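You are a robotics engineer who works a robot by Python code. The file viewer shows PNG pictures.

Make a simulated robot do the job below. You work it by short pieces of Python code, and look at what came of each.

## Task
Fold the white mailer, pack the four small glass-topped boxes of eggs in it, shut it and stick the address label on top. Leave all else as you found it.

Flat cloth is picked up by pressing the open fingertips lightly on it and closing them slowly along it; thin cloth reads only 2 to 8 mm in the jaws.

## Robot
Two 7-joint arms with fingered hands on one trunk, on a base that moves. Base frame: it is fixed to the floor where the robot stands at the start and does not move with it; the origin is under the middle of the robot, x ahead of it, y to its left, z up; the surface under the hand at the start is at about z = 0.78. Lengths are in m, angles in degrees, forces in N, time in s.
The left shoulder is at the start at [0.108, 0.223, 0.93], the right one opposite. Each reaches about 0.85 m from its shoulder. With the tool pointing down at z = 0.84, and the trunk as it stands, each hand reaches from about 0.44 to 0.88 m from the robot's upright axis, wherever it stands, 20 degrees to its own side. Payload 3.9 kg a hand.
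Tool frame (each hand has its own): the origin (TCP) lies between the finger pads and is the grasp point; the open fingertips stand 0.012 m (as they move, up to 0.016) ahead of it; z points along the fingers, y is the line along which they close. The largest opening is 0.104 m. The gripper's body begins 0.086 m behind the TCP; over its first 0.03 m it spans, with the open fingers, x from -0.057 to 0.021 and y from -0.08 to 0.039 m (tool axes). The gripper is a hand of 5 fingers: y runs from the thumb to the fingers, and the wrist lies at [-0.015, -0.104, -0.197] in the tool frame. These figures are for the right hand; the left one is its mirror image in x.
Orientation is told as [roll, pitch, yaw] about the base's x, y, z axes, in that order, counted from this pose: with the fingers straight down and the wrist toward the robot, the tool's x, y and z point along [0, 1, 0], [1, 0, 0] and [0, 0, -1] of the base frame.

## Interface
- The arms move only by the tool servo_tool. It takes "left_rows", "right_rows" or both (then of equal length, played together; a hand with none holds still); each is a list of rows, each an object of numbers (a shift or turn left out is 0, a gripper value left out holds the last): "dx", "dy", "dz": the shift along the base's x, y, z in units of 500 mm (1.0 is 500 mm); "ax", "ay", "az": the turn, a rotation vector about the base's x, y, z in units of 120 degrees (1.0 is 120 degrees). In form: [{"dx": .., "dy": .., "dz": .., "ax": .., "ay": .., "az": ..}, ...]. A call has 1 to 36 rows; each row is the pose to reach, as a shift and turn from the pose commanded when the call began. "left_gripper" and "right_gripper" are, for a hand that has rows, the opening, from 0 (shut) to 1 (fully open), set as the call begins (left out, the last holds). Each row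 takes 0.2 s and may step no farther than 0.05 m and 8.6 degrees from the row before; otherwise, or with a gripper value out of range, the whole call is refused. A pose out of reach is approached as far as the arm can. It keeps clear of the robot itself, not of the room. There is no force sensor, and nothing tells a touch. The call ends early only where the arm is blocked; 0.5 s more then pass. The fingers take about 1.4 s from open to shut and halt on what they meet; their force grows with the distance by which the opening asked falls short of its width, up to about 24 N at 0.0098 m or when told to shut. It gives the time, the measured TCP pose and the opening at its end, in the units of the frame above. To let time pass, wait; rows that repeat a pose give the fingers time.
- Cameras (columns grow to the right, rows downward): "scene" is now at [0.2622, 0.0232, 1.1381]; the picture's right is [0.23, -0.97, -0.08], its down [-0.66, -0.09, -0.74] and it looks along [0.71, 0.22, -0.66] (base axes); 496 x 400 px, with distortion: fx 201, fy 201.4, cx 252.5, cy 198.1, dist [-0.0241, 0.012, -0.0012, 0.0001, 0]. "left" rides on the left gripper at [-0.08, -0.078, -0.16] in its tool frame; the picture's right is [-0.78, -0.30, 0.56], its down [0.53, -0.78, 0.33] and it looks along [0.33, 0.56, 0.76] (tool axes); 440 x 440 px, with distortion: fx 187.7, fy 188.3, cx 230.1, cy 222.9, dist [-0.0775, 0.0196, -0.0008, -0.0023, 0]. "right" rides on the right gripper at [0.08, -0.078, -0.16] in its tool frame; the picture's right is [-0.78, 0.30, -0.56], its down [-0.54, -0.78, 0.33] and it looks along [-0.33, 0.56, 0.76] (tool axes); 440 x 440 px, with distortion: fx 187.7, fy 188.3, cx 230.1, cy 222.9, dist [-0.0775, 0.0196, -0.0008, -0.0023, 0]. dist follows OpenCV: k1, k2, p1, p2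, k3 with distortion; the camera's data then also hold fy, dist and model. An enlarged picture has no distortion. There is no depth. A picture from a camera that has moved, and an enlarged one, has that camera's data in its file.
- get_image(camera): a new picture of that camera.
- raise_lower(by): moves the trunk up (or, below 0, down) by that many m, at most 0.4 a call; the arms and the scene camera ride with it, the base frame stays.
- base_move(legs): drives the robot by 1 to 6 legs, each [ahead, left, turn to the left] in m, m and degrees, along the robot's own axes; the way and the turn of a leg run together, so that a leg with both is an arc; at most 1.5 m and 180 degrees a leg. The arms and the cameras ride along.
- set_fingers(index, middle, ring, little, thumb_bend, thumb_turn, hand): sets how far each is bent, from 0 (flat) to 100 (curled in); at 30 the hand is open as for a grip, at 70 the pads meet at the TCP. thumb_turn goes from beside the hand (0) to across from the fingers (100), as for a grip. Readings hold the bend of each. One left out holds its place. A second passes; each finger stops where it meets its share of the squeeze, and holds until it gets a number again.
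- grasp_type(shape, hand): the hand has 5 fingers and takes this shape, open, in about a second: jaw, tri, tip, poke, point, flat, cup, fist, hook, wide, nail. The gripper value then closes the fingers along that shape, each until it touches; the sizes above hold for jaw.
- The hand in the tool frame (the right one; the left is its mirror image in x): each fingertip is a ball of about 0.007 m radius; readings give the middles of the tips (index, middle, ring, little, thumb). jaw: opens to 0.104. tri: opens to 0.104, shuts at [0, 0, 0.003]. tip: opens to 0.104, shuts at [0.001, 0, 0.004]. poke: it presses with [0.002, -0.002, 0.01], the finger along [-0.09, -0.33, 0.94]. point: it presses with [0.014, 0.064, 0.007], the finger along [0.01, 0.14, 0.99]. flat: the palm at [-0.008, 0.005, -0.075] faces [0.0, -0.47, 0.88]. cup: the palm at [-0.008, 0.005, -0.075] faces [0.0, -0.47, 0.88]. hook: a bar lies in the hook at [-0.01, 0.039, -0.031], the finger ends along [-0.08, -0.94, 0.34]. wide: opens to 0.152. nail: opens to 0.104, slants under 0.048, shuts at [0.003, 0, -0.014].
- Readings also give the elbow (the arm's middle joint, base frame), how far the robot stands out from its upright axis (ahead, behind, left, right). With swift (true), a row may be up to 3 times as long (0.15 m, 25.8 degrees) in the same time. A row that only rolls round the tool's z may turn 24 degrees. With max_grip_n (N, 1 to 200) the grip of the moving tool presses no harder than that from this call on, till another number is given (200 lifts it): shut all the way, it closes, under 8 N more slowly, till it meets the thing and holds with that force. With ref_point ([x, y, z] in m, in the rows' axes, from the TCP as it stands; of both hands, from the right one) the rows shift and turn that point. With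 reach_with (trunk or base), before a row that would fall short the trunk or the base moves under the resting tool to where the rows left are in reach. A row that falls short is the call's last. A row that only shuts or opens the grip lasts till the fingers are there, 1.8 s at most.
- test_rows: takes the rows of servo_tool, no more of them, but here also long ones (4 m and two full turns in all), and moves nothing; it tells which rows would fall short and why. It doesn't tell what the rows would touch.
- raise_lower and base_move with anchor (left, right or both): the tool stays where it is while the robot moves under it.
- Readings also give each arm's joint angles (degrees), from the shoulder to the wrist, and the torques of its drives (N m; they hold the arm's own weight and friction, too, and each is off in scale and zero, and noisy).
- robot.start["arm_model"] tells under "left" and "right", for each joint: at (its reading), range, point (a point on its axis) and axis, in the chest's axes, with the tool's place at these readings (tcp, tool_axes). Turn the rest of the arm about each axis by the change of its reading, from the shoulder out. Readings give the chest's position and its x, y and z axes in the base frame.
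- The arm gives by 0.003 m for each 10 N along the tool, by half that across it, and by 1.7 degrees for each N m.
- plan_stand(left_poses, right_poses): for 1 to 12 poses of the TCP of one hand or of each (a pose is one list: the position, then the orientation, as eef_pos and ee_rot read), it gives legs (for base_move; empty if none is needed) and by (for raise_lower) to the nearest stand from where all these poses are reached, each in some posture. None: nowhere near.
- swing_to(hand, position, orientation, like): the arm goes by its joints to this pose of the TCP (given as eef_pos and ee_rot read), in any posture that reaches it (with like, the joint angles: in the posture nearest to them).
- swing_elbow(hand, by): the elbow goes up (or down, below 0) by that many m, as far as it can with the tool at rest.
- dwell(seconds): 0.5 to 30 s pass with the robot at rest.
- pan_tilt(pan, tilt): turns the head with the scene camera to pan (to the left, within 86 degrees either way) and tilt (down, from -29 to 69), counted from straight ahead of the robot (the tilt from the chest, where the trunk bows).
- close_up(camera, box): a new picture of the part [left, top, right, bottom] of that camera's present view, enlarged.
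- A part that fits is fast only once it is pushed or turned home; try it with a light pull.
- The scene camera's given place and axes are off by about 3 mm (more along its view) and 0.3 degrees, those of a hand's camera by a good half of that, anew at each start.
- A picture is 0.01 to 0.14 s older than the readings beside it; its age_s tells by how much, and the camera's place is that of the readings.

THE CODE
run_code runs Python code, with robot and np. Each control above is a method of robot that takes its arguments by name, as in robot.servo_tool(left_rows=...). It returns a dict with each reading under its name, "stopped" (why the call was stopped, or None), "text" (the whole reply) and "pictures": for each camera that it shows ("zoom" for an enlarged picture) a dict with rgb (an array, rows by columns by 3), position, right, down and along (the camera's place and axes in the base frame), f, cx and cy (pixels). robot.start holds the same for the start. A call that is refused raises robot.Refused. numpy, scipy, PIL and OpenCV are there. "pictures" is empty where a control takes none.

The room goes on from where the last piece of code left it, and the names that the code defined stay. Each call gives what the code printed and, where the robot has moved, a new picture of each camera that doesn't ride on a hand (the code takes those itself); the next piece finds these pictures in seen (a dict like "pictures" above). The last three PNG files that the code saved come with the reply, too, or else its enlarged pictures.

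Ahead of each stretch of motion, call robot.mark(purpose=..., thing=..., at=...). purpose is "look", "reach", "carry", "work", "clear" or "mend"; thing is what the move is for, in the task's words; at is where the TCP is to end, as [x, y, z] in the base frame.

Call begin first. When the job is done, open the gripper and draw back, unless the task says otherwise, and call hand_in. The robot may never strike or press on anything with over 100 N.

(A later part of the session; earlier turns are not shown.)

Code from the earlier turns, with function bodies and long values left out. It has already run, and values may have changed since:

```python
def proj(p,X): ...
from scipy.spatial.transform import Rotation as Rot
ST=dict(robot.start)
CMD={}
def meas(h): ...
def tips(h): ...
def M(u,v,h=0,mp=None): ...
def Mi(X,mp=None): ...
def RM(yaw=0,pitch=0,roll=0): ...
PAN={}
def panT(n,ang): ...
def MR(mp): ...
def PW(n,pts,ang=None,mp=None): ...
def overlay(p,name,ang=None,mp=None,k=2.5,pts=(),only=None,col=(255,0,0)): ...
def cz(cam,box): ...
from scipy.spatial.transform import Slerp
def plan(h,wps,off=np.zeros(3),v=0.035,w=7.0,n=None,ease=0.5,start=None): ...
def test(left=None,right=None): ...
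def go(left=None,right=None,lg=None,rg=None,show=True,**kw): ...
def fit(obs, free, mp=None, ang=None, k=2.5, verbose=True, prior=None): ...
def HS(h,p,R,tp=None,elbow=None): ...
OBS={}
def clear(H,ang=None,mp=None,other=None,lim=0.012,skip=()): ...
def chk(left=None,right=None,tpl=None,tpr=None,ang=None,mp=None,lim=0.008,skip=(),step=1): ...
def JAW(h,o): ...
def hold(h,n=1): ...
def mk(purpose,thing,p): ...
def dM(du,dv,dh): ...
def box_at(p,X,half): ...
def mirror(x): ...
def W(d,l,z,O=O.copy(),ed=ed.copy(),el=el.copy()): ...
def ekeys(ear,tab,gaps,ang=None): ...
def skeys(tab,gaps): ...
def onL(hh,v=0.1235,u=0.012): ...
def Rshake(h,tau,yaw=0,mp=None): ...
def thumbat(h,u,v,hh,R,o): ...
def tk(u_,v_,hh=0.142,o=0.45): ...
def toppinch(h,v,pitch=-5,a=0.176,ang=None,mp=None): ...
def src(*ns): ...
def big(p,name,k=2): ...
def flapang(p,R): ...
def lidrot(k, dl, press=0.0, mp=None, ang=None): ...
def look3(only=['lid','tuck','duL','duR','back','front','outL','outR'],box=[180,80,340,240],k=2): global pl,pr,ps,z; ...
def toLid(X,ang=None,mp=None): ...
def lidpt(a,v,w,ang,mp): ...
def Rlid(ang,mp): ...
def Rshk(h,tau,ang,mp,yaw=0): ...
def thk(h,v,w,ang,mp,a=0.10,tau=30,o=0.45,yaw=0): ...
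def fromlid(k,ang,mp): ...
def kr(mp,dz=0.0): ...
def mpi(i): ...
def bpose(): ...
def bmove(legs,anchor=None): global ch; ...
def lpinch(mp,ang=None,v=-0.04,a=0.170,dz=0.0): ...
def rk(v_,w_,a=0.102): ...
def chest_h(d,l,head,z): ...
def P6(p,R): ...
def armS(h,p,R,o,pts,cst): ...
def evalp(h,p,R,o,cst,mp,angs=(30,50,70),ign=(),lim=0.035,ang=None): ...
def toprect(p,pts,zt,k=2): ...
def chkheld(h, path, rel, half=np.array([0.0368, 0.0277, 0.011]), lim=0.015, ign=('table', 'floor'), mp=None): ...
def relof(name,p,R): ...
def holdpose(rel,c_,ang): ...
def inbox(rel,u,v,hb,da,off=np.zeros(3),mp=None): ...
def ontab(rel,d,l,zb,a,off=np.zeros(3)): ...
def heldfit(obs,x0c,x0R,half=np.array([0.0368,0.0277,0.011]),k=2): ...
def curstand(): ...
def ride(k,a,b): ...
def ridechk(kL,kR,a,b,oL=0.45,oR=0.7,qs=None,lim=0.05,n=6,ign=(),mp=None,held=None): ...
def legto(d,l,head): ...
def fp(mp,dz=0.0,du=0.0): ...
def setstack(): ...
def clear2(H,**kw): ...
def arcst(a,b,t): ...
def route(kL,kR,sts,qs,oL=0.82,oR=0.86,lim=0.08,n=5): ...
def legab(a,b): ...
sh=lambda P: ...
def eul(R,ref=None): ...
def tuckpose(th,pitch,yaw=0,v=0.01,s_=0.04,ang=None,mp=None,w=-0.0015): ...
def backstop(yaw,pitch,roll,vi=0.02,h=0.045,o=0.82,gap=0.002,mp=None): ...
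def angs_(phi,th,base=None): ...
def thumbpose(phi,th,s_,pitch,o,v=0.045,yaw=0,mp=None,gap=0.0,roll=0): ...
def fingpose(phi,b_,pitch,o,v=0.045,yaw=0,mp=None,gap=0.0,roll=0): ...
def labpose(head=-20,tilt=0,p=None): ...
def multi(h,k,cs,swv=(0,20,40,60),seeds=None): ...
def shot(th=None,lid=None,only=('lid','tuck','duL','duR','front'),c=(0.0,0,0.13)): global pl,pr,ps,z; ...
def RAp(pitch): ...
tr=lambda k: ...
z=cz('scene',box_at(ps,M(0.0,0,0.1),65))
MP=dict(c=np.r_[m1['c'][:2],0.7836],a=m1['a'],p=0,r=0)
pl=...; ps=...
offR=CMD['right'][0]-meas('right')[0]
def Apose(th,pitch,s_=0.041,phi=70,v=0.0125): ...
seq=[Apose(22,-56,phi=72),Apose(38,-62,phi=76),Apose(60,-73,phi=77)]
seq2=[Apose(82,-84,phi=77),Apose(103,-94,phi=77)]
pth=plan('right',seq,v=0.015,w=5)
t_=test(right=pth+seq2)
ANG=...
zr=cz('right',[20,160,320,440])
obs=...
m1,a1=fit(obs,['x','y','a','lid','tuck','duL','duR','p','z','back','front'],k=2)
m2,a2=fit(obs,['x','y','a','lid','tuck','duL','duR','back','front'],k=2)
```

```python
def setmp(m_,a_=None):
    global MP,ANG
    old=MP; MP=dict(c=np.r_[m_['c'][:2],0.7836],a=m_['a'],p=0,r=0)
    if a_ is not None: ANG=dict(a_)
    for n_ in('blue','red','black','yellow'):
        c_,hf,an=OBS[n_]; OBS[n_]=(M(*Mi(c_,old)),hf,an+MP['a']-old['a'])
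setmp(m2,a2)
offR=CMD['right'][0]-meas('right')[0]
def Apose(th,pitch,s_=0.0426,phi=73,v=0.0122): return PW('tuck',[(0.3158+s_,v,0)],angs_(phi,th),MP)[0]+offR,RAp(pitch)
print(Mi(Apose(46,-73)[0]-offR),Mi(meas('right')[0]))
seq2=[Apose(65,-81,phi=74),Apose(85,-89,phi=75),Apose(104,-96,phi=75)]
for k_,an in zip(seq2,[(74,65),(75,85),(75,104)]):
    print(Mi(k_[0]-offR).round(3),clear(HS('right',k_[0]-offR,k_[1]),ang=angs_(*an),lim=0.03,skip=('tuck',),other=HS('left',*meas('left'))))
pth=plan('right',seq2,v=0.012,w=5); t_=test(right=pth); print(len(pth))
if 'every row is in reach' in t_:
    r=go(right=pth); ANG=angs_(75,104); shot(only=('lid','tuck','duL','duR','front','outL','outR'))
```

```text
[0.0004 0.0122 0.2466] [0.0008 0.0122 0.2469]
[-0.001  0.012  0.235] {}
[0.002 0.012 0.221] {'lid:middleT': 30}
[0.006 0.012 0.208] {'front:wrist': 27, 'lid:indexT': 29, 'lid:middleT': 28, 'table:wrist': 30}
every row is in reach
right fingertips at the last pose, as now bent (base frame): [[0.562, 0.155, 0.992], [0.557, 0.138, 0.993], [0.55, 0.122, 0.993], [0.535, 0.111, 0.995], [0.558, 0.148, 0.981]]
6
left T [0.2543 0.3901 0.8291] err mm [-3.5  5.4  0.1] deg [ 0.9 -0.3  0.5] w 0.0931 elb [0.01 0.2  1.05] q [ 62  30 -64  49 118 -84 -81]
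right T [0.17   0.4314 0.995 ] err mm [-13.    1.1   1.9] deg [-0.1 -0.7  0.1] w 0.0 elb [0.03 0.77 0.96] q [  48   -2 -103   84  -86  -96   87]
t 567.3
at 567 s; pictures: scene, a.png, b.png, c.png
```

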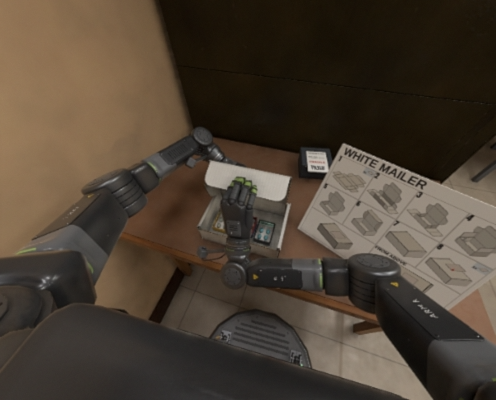

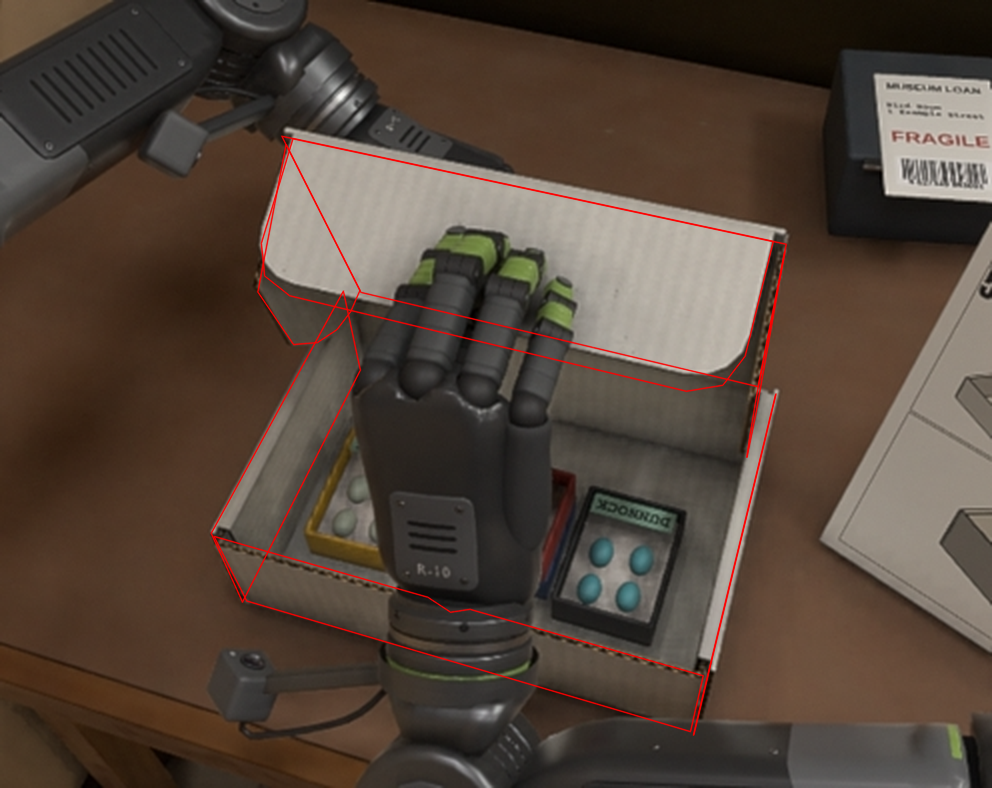

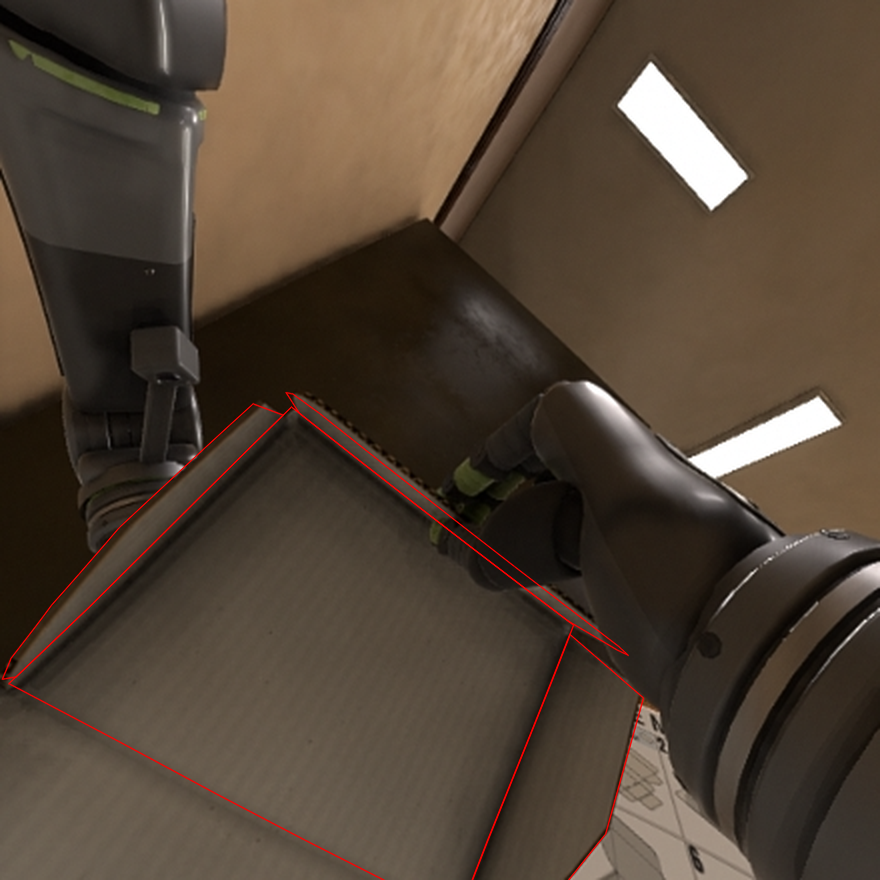

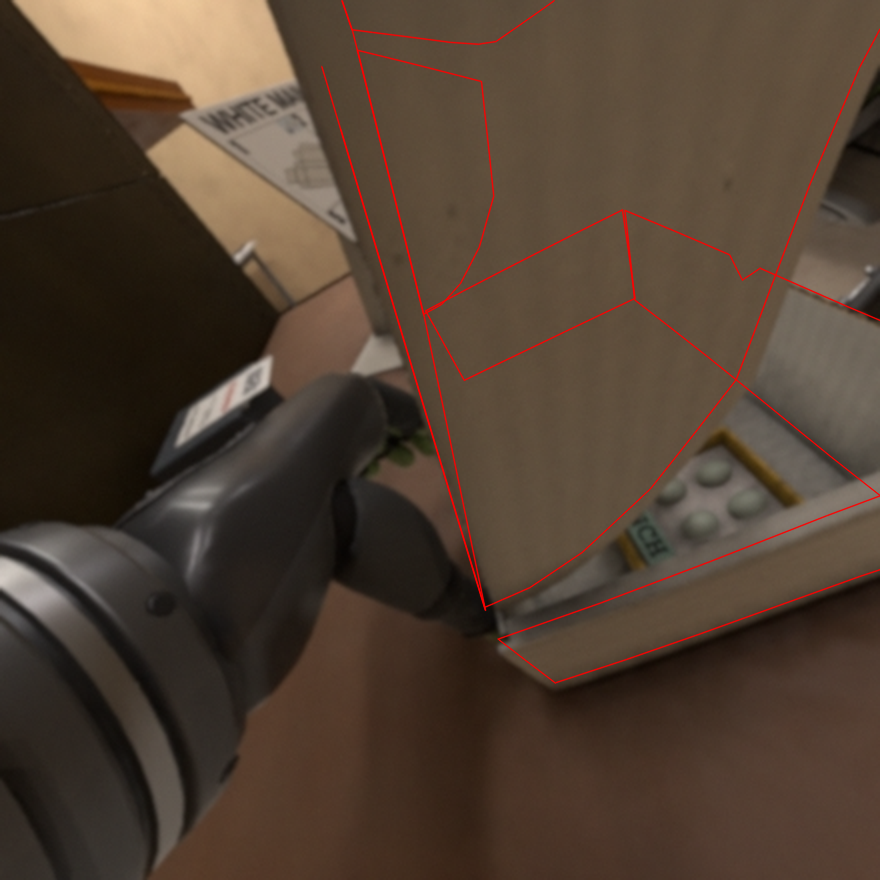

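```python
obs=[(z,'lid',(0.3158,-0.1155),(786,234),2),(z,'lid',(0.3158,0.1155),(287,131),2),(z,'tuck',(0.386,0.09),(285,284),2),(z,'tuck',(0.386,-0.09),(688,374),2),(z,'front',(-0.1561,0.1236),(214,538),2),(z,'front',(-0.1561,-0.1236),(706,676),2),(z,'outR',(0.0828,-0.2005),(777,391),2)]
m2,a2=fit(obs,['x','y','a','lid','tuck'],k=2); setmp(m2,a2)
def thumbpose(phi,th,s_,pitch,o,v=0.035,yaw=20,mp=None,gap=0.0,roll=10):
    mp=mp or MP; a=angs_(phi,th); R=RM(yaw,pitch,roll)
    c_=PW('tuck',[(0.3158+s_,v,-0.008-gap)],a,mp)[0]
    return c_-R@JAW('right',o)[4],R
offR=np.array([0.011,0.0,0.005]); oB=0.6
kpre=thumbpose(75,46,0.054,-4,oB,gap=0.025)
c0_=CMD['right']; sl=Slerp([0,1],Rot.from_matrix([c0_[1],kpre[1]]))
wps=[(M(0.002,0.012,0.232)+offR,sl(0.1).as_matrix()),(M(-0.014,0.02,0.265)+offR,sl(0.4).as_matrix()),(M(-0.014,0.033,0.296)+offR,sl(0.72).as_matrix()),(M(0.005,0.044,0.302)+offR,sl(0.92).as_matrix()),(kpre[0]+offR,kpre[1])]
print(Mi(kpre[0]))
pth=hold('right',2)+plan('right',wps,v=0.025,w=8); print(len(pth))
chk(right=[(p-offR,R) for p,R in pth[2:]],tpr=JAW('right',oB),ang=angs_(75,46),lim=0.02)
t_=test(right=pth)
```

```text
{'x': 542.3, 'y': 142.5, 'a': -16.0, 'lid': 16.2, 'tuck': 97.2} res [ 1.2  0.2 -1.5 -0.5  0.1 -0.9  0.7  1.   0.3  0.2 -0.2 -0.9 -0.8  0.6] centreT [0.1616 0.4422 0.7836] rel 0.8
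[0.0492 0.0478 0.2895]
16
0 {'R': {'tuck:index': -8, 'tuck:indexT': -6, 'tuck:middle': -6, 'tuck:middleT': -3, 'tuck:ring': -6, 'tuck:ringT': -1, 'tuck:little': -6, 'tuck:littleT': -7}}
1 {'R': {'tuck:index': 5, 'tuck:indexT': 9, 'tuck:middle': 13, 'tuck:middleT': 12, 'tuck:ring': 14, 'tuck:ringT': 15, 'tuck:little': 9, 'tuck:littleT': 11}}
2 {'R': {'tuck:index': 15, 'tuck:indexT': 16, 'tuck:middleT': 19}}
6 {'R': {'tuck:thumbT': 17}}
7 {'R': {'tuck:thumbT': 16}}
11 {'R': {'tuck:thumbT': 17}}
12 {'R': {'tuck:thumbT': 18}}
end q {'left': array([ 63.,  28., -64.,  44., 118., -86., -83.]), 'right': array([  57.,  -23.,  -37.,   91.,    7., -106.,   37.])}
every row is in reach
right fingertips at the last pose, as now bent (base frame): [[0.61, 0.182, 1.069], [0.61, 0.165, 1.067], [0.606, 0.147, 1.068], [0.606, 0.131, 1.078], [0.596, 0.174, 1.07]]
at 567 s; pictures: scene
```

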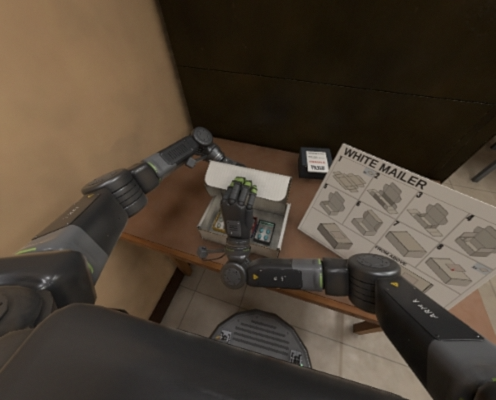

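```python
mk('reach','tuck flap of the mailer',pth[-1][0])
r=go(right=pth,rg=oB); ANG=angs_(75,46); shot(only=('lid','tuck','duL','duR','front','outL','outR'))
print(Mi(tips('right')).round(4))
```

```text
left T [0.2535 0.3903 0.8289] err mm [-4.4  5.4 -0.1] deg [ 0.9 -0.2  0.3] w 0.0947 elb [0.01 0.2  1.04] q [ 62  31 -64  50 118 -84 -80]
right T [0.2093 0.3944 1.0714] err mm [-11.9  -0.3  -6.7] deg [-0.3  1.4  0.4] w 0.0616 elb [0.1  0.73 1.09] q [ 73  -8 -55  91  34 -99  58]
t 572.5 
[[0.0822 0.0666 0.2869]
 [0.089  0.052  0.2842]
 [0.095  0.0354 0.2855]
 [0.1025 0.0208 0.295 ]
 [0.0121 0.0344 0.2825]]
at 572 s; pictures: scene, a.png, b.png, c.png
```

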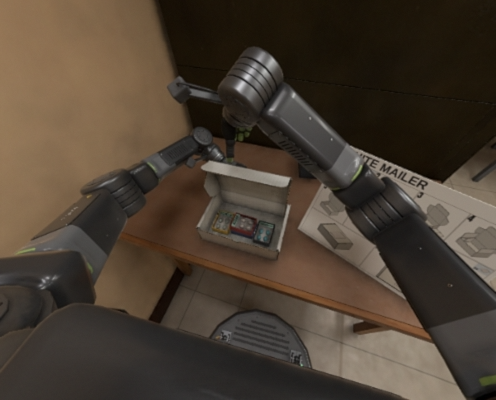

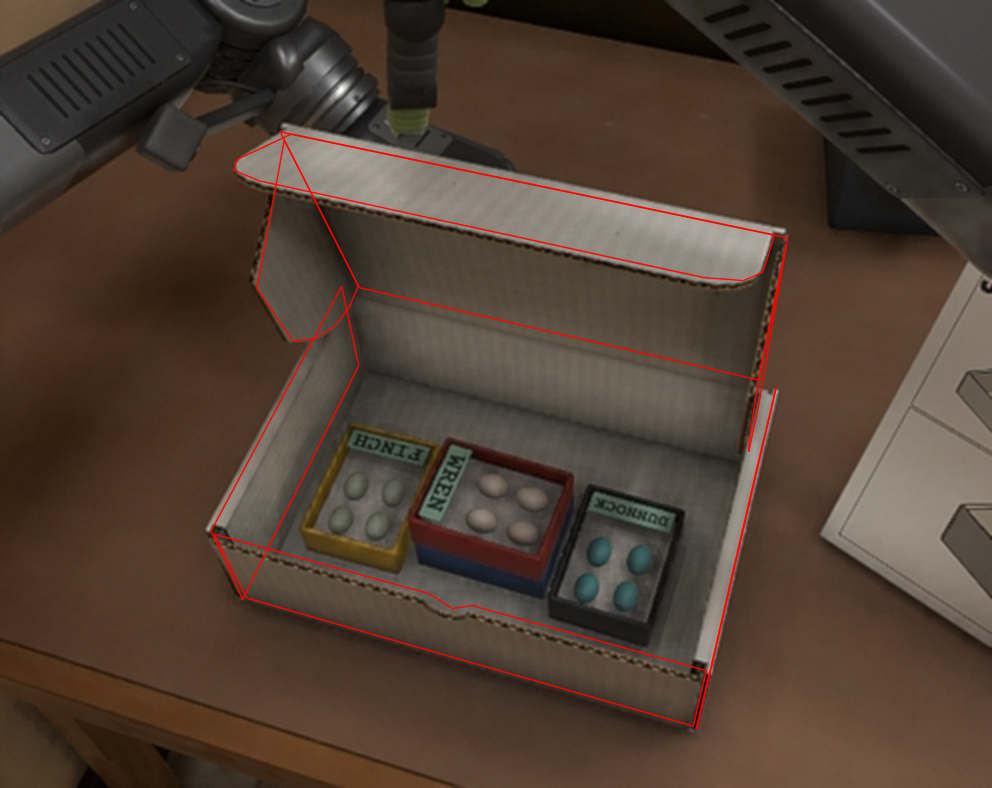

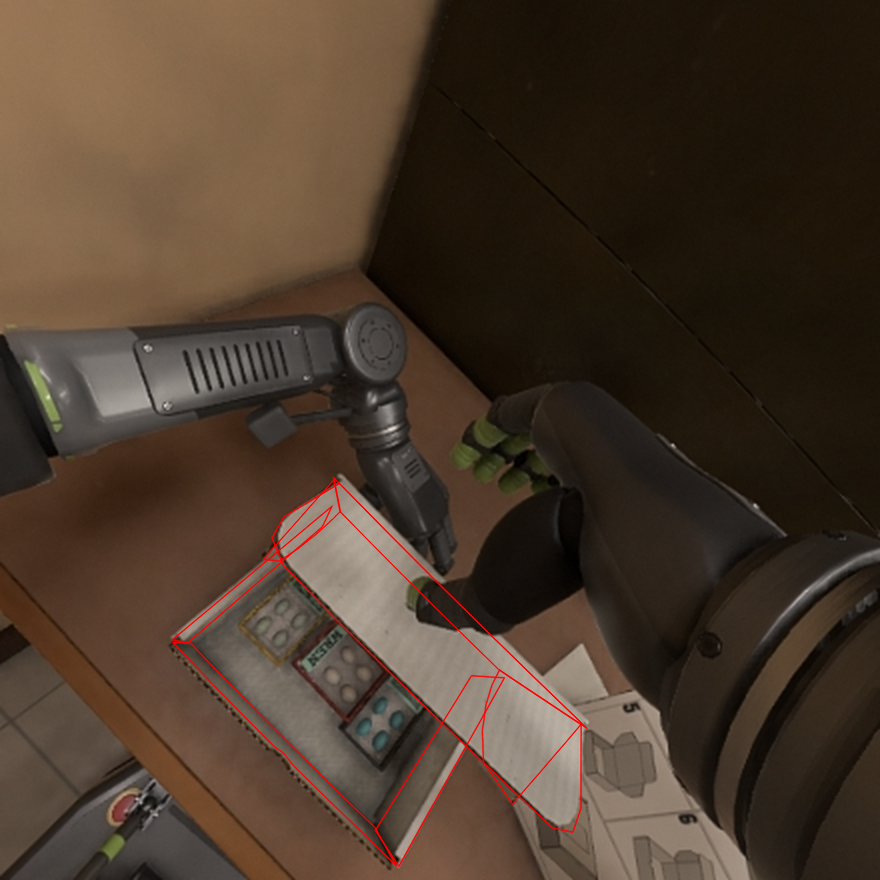

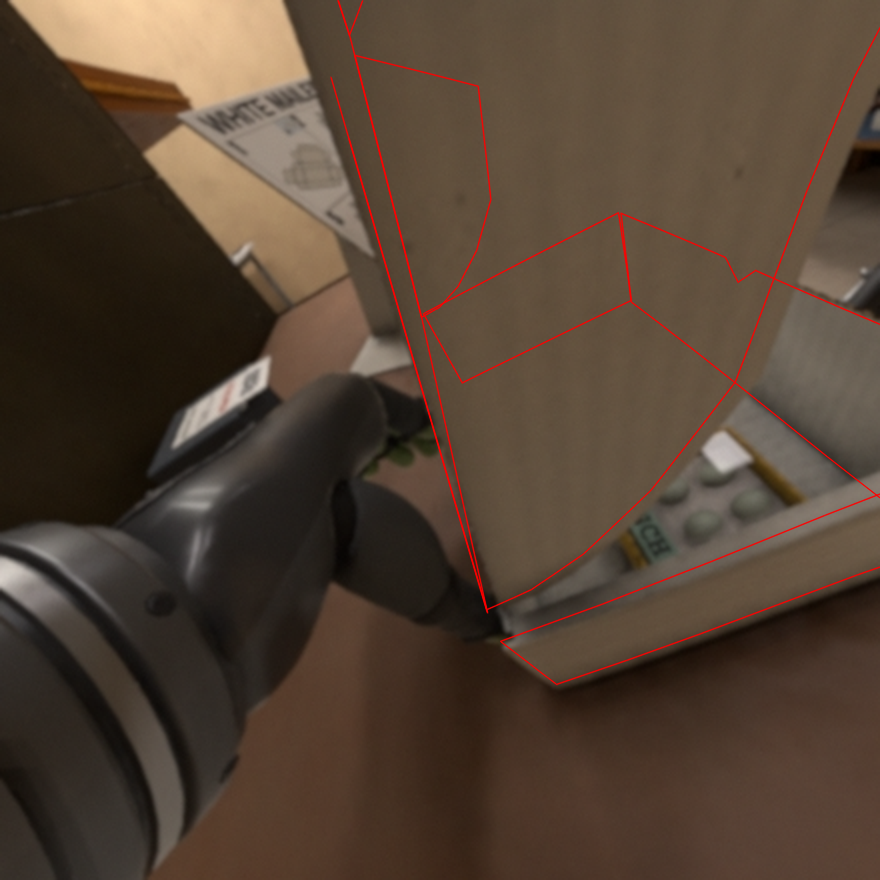

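```python
offR=CMD['right'][0]-meas('right')[0]
seqB=[(75,48,0.054,-4),(66,55,0.053,-4),(56,65,0.051,-6),(47,83,0.048,-12),(39,99,0.046,-20),(30,102,0.044,-28),(21,102,0.042,-34)]
KB=[thumbpose(ph,th,s_,pt,oB) for ph,th,s_,pt in seqB]
for (ph,th,s_,pt),k in zip(seqB,KB):
    a=angs_(ph,th); J=k[0]+JAW('right',oB)@k[1].T; L_=toLid(J,a)
    print(ph,th,'thumb',Mi(J[4]).round(3),'fingers behind crease',(0.3158-L_[:4,0]).round(3),'gap',(-L_[:4,2]-0.008).round(3),clear(HS('right',*k,JAW('right',oB)),ang=a,lim=0.008,other=HS('left',*meas('left'))))
pth=plan('right',[(k[0]+offR,k[1]) for k in KB[:3]],v=0.016); print(len(pth))
t_=test(right=pth+[(k[0]+offR,k[1]) for k in KB[3:]])
if 'every row is in reach' in t_:
    mk('work','lid of the mailer',KB[-1][0])
    r=go(right=pth); ANG=angs_(56,65); shot(only=('lid','tuck','duL','duR','front','outL','outR')); print(Mi(tips('right')).round(4)[4])
```

```text
75 48 thumb [-0.001  0.035  0.26 ] fingers behind crease [-0.029 -0.025 -0.024 -0.036] gap [0.027 0.032 0.038 0.046] {'tuck:thumb': 5, 'tuck:thumbT': -3}
66 55 thumb [-0.03   0.035  0.238] fingers behind crease [-0.013 -0.008 -0.007 -0.017] gap [0.02  0.024 0.03  0.04 ] {'tuck:thumb': 7, 'tuck:thumbT': -3}
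56 65 thumb [-0.056  0.035  0.207] fingers behind crease [0.004 0.01  0.012 0.003] gap [0.012 0.015 0.021 0.032] {'tuck:thumb': 8, 'tuck:thumbT': -3}
47 83 thumb [-0.067  0.035  0.17 ] fingers behind crease [0.021 0.028 0.031 0.024] gap [0.007 0.009 0.015 0.026] {'lid:indexT': 5, 'lid:middleT': 7, 'tuck:thumb': 7, 'tuck:thumbT': -3}
39 99 thumb [-0.069  0.035  0.139] fingers behind crease [0.034 0.041 0.045 0.038] gap [0.008 0.01  0.015 0.025] {'lid:indexT': 6, 'lid:middleT': 8, 'tuck:thumb': 6, 'tuck:thumbT': -3}
30 102 thumb [-0.074  0.035  0.115] fingers behind crease [0.037 0.044 0.049 0.042] gap [0.01  0.011 0.015 0.025] {'lid:indexT': 8, 'tuck:thumb': 5, 'tuck:thumbT': -3}
21 102 thumb [-0.078  0.035  0.092] fingers behind crease [0.04  0.047 0.052 0.047] gap [0.011 0.011 0.014 0.024] {'tuck:thumb': 5, 'tuck:thumbT': -3}
8
every row is in reach
right fingertips at the last pose, as now bent (base frame): [[0.542, 0.208, 0.919], [0.545, 0.192, 0.917], [0.546, 0.174, 0.918], [0.544, 0.158, 0.927], [0.478, 0.197, 0.877]]
left T [0.2536 0.3903 0.8288] err mm [-4.3  5.4 -0.2] deg [ 0.9 -0.1  0.3] w 0.0947 elb [0.01 0.2  1.04] q [ 62  31 -64  50 118 -84 -80]
right T [0.1443 0.3937 0.9992] err mm [-9.2 -0.1 -5.1] deg [-0.4  1.2  0.4] w 0.0609 elb [0.11 0.77 1.1 ] q [ 77  -1 -78 105  38 -92  82]
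t 574.6 
[-0.0527  0.036   0.2088]
at 575 s; pictures: scene, a.png, b.png, c.png
```

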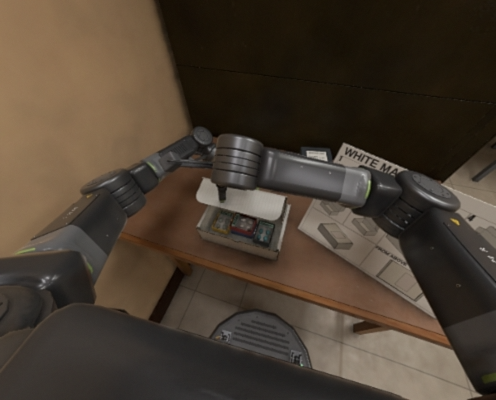

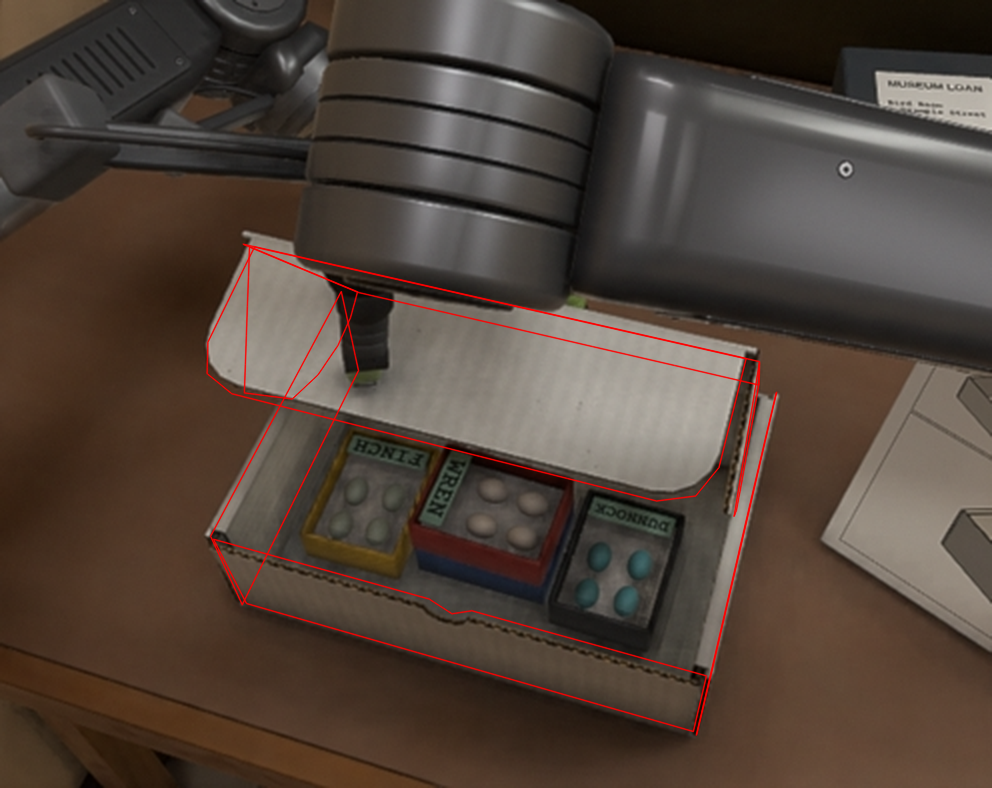

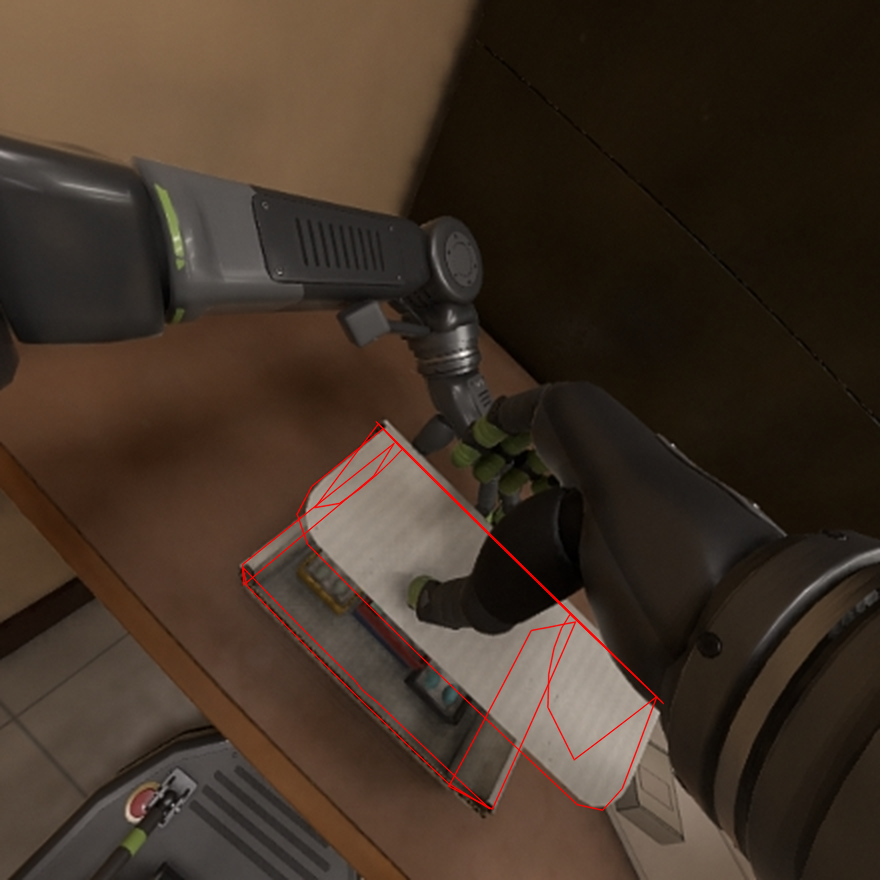

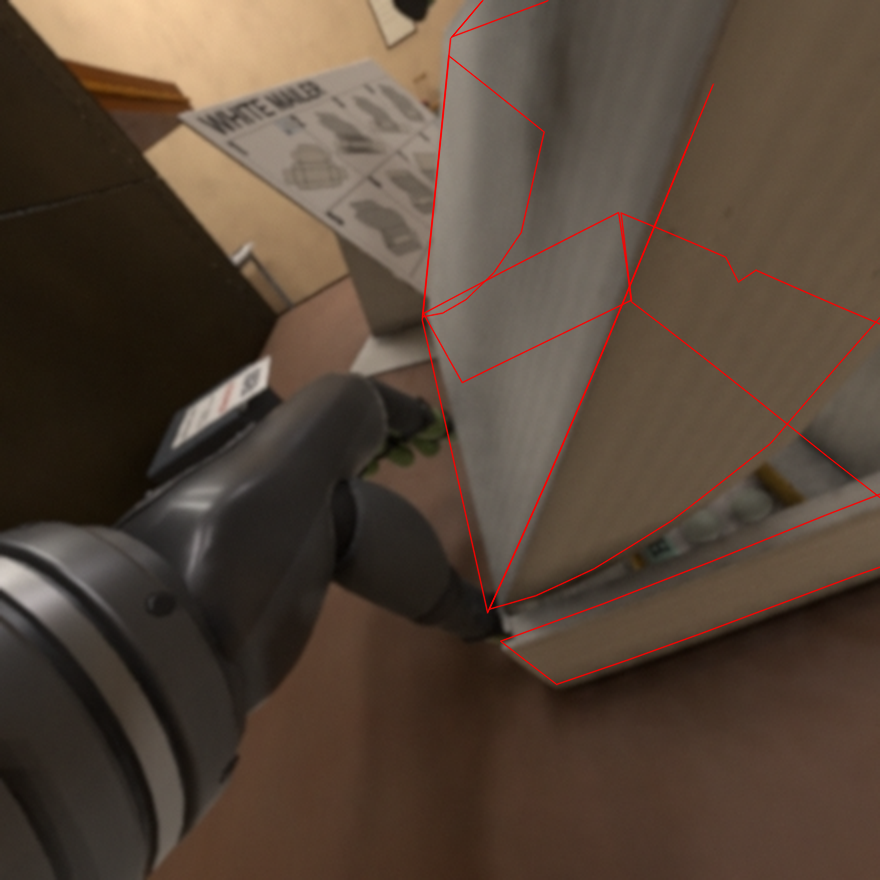

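```python
zz=cz('scene',box_at(ps,M(0.03,-0.115,0.1),22)); big(zz,'a.png',2); overlay(zz,'b.png',k=2,only=['duR','inR','stR','lid'])
print(PAN['inR']['poly'],Mi(PW('inR',PAN['inR']['poly'][:2,:2])).round(4),Mi(PW('duR',PAN['duR']['poly'][:,:2])).round(4))
```

```text
[[-0.0785 -0.2068  0.    ]
 [-0.0755 -0.2805  0.    ]
 [-0.059  -0.2805  0.    ]
 [-0.057  -0.284   0.    ]
 [-0.029  -0.284   0.    ]
 [-0.027  -0.2805  0.    ]
 [ 0.027  -0.2805  0.    ]
 [ 0.029  -0.284   0.    ]
 [ 0.057  -0.284   0.    ]
 [ 0.059  -0.2805  0.    ]
 [ 0.0755 -0.2805  0.    ]
 [ 0.0785 -0.2068  0.    ]] [[-0.0785 -0.1192  0.075 ]
 [-0.0755 -0.1192  0.0013]] [[ 0.0835 -0.1155  0.077 ]
 [ 0.0685 -0.1165  0.0717]
 [ 0.0477 -0.1175  0.0721]
 [ 0.0205 -0.1187  0.0803]
 [-0.0082 -0.1196  0.0969]
 [-0.0413 -0.1196  0.1459]
 [-0.0003 -0.1155  0.2013]]
at 575 s; pictures: a.png, b.png
```

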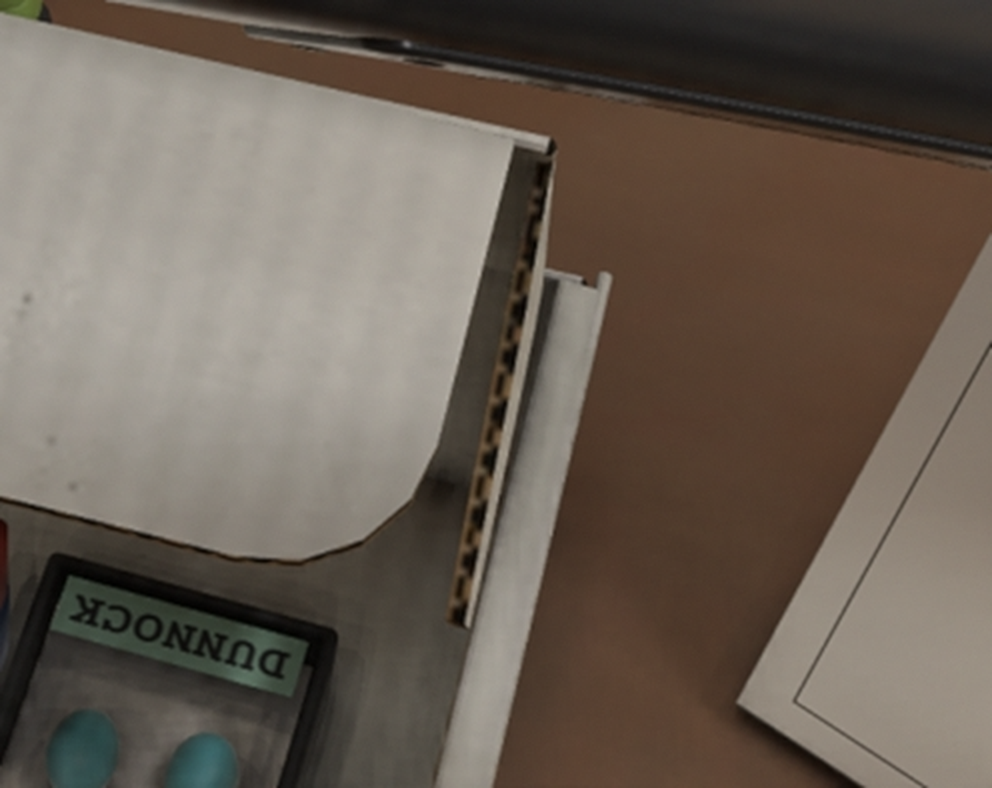

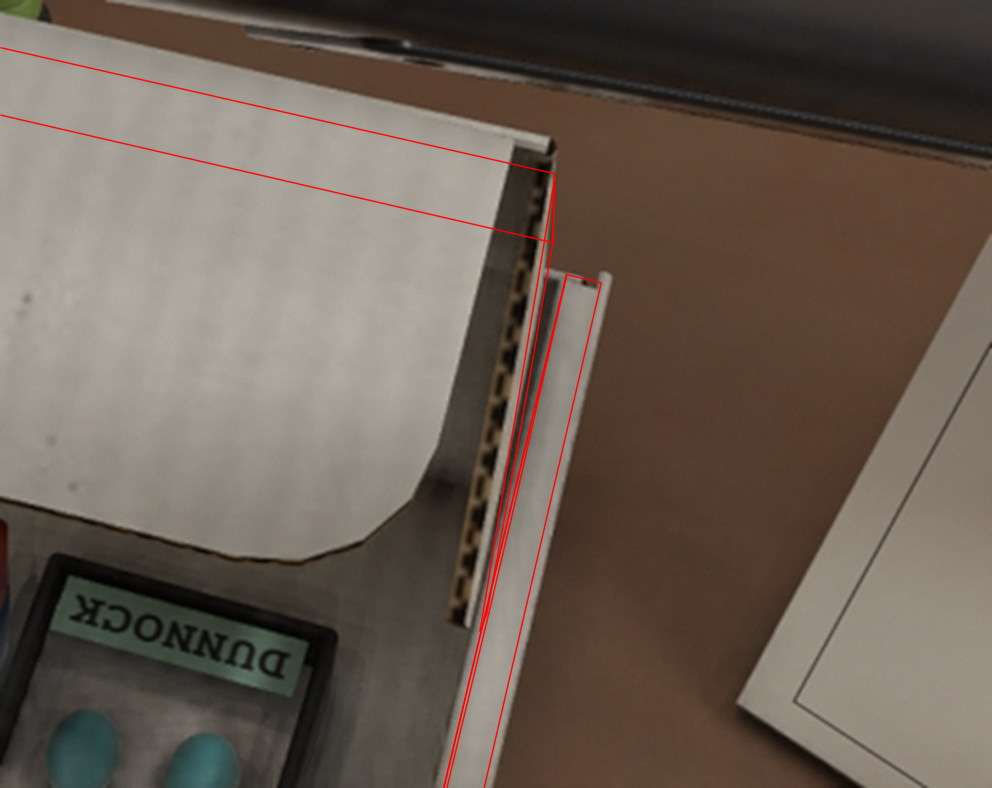

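```python
offR=CMD['right'][0]-meas('right')[0]
seqB=[(47,83,0.048,-12),(39,99,0.046,-20),(33,101,0.045,-25)]
KB=[thumbpose(ph,th,s_,pt,oB) for ph,th,s_,pt in seqB]
pth=plan('right',[(k[0]+offR,k[1]) for k in KB],v=0.016); print(len(pth))
r=go(right=pth); ANG=angs_(33,101); shot(only=('lid','tuck','duL','duR','front','outL','outR'),c=(-0.02,0,0.1)); print(Mi(tips('right')).round(4),Mi(KB[-1][0]+KB[-1][1]@JAW('right',oB)[4]))
```

```text
6
left T [0.2535 0.3906 0.8289] err mm [-4.4  5.1 -0.1] deg [ 0.9 -0.1  0.3] w 0.0947 elb [0.02 0.2  1.04] q [ 62  31 -64  49 118 -84 -81]
right T [0.1155 0.3961 0.9249] err mm [-13.7   1.7  -6. ] deg [-0.4  1.4  0.3] w 0.0613 elb [0.1  0.78 1.06] q [ 69   1 -97 114   5 -90  97]
t 576.4 
[[-0.0137  0.0653  0.1542]
 [-0.0061  0.051   0.1522]
 [-0.0005  0.0342  0.1533]
 [ 0.0037  0.0184  0.163 ]
 [-0.0795  0.0343  0.1234]] [-0.0729  0.035   0.123 ]
at 576 s; pictures: scene, a.png, b.png, c.png
```

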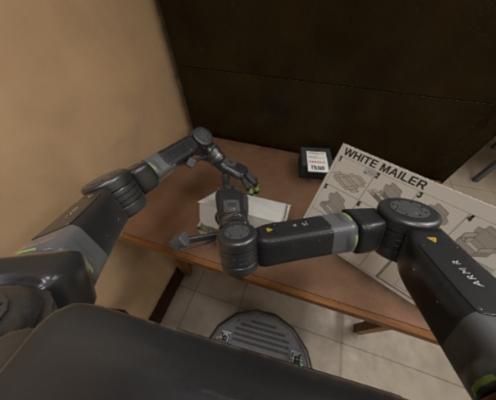

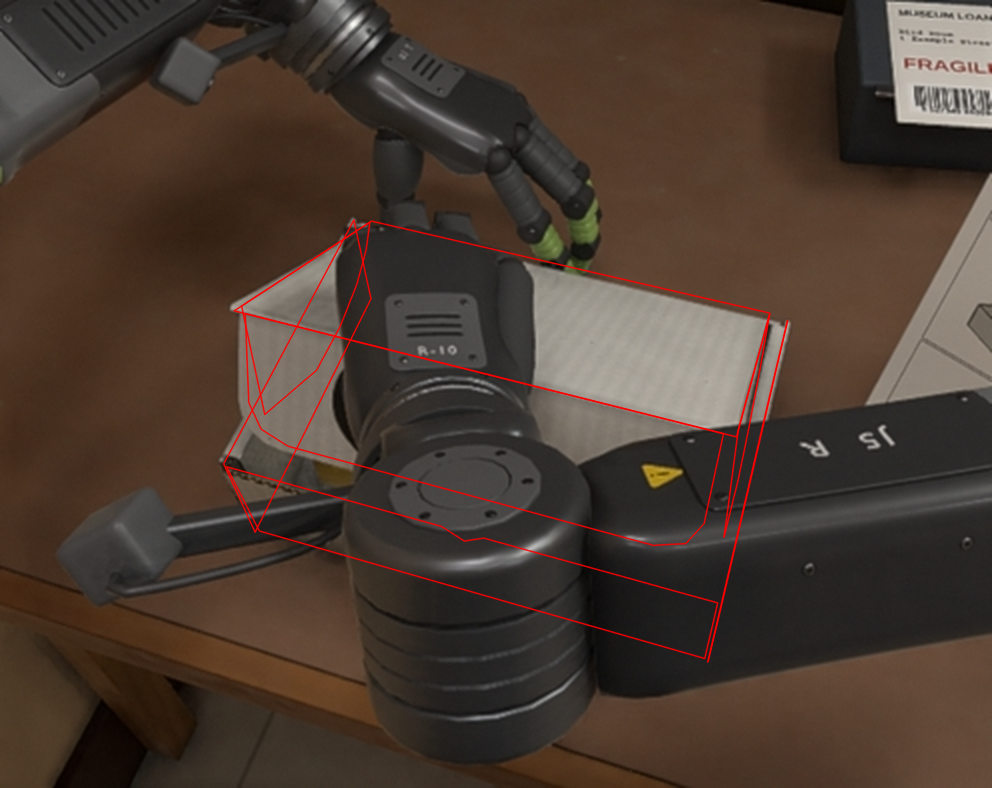

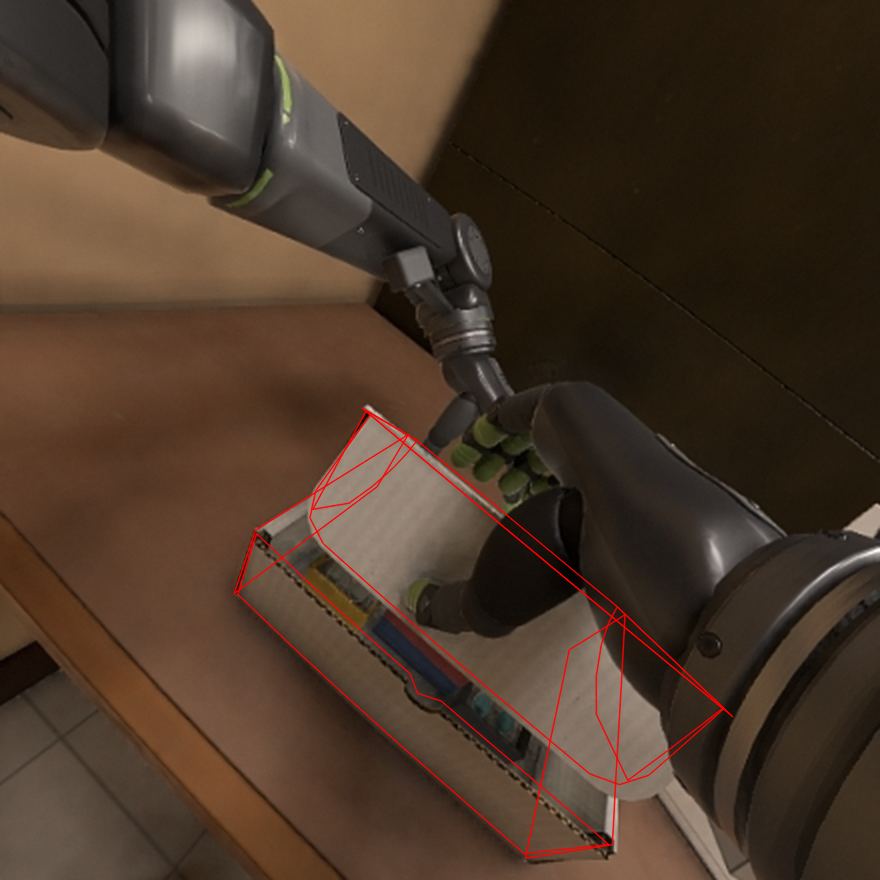

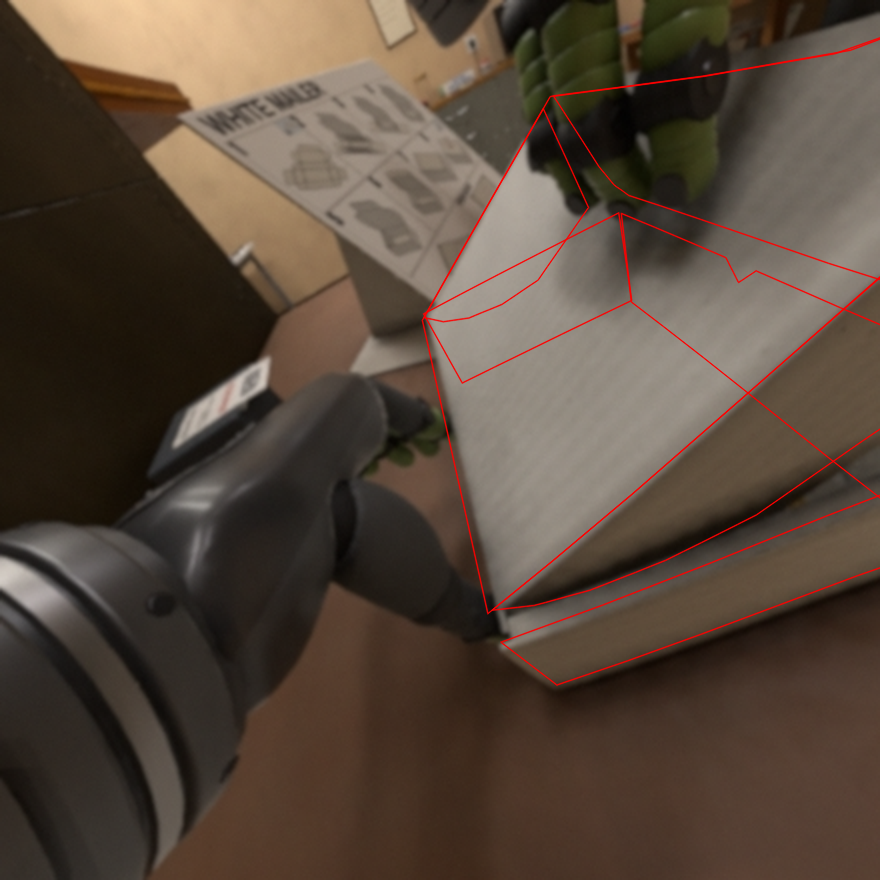

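```python
zr=cz('right',[100,180,360,440]); big(zr,'a.png',2)
for th in(90,95,100): print(th,[((proj(zr,PW('tuck',[q_],angs_(33,th)))[0]+.5)*2).round(0).tolist() for q_ in[(0.386,0.09),(0.386,-0.09),(0.3158,0.11)]],Mi(PW('tuck',[(0.386,0)],angs_(33,th))).round(4))
for fr in(84,86,88,90):
    a=dict(ANG); a['front']=fr; print(fr,[((proj(zr,PW('front',[q_],a))[0]+.5)*2).round(0).tolist() for q_ in[(-0.1561,0.1236),(-0.1561,-0.1236),(-0.146,0)]],Mi(PW('front',[(-0.1561,0)],a)).round(4))
```

```text
90 [[197.0, 305.0], [663.0, 727.0], [294.0, 93.0]] [[-0.0869  0.      0.1028]]
95 [[206.0, 301.0], [657.0, 708.0], [294.0, 93.0]] [[-0.0816  0.      0.0997]]
100 [[216.0, 296.0], [652.0, 688.0], [294.0, 93.0]] [[-0.0761  0.      0.0971]]
84 [[95.0, 290.0], [686.0, 837.0], [359.0, 553.0]] [[-0.0893 -0.      0.0742]]
86 [[102.0, 286.0], [687.0, 825.0], [363.0, 546.0]] [[-0.0867  0.      0.0744]]
88 [[109.0, 281.0], [688.0, 814.0], [366.0, 540.0]] [[-0.0841 -0.      0.0746]]
90 [[116.0, 277.0], [688.0, 803.0], [370.0, 534.0]] [[-0.0815  0.      0.0746]]
at 576 s; pictures: a.png
```

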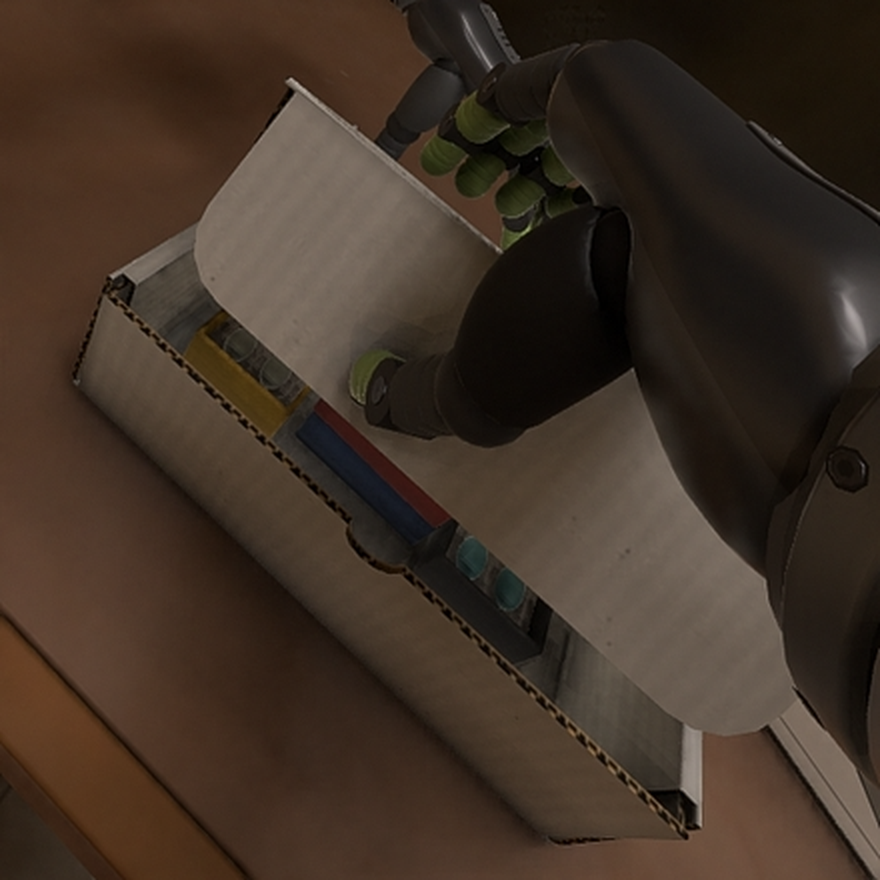

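```python
th_now=tips('right')[4]; Rnow=CMD['right'][1]
def tb(phi,th,s_): return PW('tuck',[(0.3158+s_,0.0343,-0.0094)],angs_(phi,th),MP)[0]
print(Mi(tb(33,95,0.0485)),Mi(th_now))
tloc=np.array(ST['right_fingertips'])[4]; offT=CMD['right'][0]+Rnow@tloc-th_now
def tk(X,pitch): R=RM(20,pitch,10); return X+offT-R@tloc,R
wps=[tk(tb(30,101,0.0475),-27),tk(tb(25.5,103,0.0465),-30),tk(tb(21.5,102,0.046),-32)]
print([Mi(tb(*a_)).round(4) for a_ in[(30,101,0.0475),(25.5,103,0.0465),(21.5,102,0.046)]])
pth=plan('right',wps,v=0.012); print(len(pth)); t_=test(right=pth)
if 'every row is in reach' in t_:
    r=go(right=pth); ANG=angs_(21.5,102); ANG['front']=86; shot(only=('lid','tuck','front'),c=(-0.02,0,0.1)); print(Mi(tips('right')).round(4))
    zr=cz('right',[100,180,360,440]); big(zr,'b.png',2)
```

```text
[-0.0797  0.0343  0.1233] [-0.0795  0.0343  0.1234]
[array([-0.0774,  0.0343,  0.1127]), array([-0.0781,  0.0343,  0.1001]), array([-0.0801,  0.0343,  0.0895])]
4
every row is in reach
right fingertips at the last pose, as now bent (base frame): [[0.545, 0.207, 0.912], [0.548, 0.19, 0.91], [0.549, 0.173, 0.911], [0.547, 0.157, 0.92], [0.478, 0.196, 0.873]]
left T [0.2538 0.3904 0.8289] err mm [-4.1  5.3 -0.1] deg [ 0.8 -0.2  0.1] w 0.0908 elb [0.02 0.2  1.04] q [ 62  31 -64  49 118 -84 -81]
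right T [0.1139 0.3979 0.8968] err mm [-12.6   0.5  -4.4] deg [-0.2  1.3  0.4] w 0.0637 elb [0.09 0.78 1.03] q [  65    1 -104  112   -8  -89  102]
t 577.8 
[[-0.0172  0.0629  0.1305]
 [-0.0093  0.0487  0.1287]
 [-0.0038  0.0319  0.1297]
 [-0.0007  0.0157  0.1391]
 [-0.0774  0.0347  0.0906]]
at 578 s; pictures: scene, a.png, c.png, b.png
```

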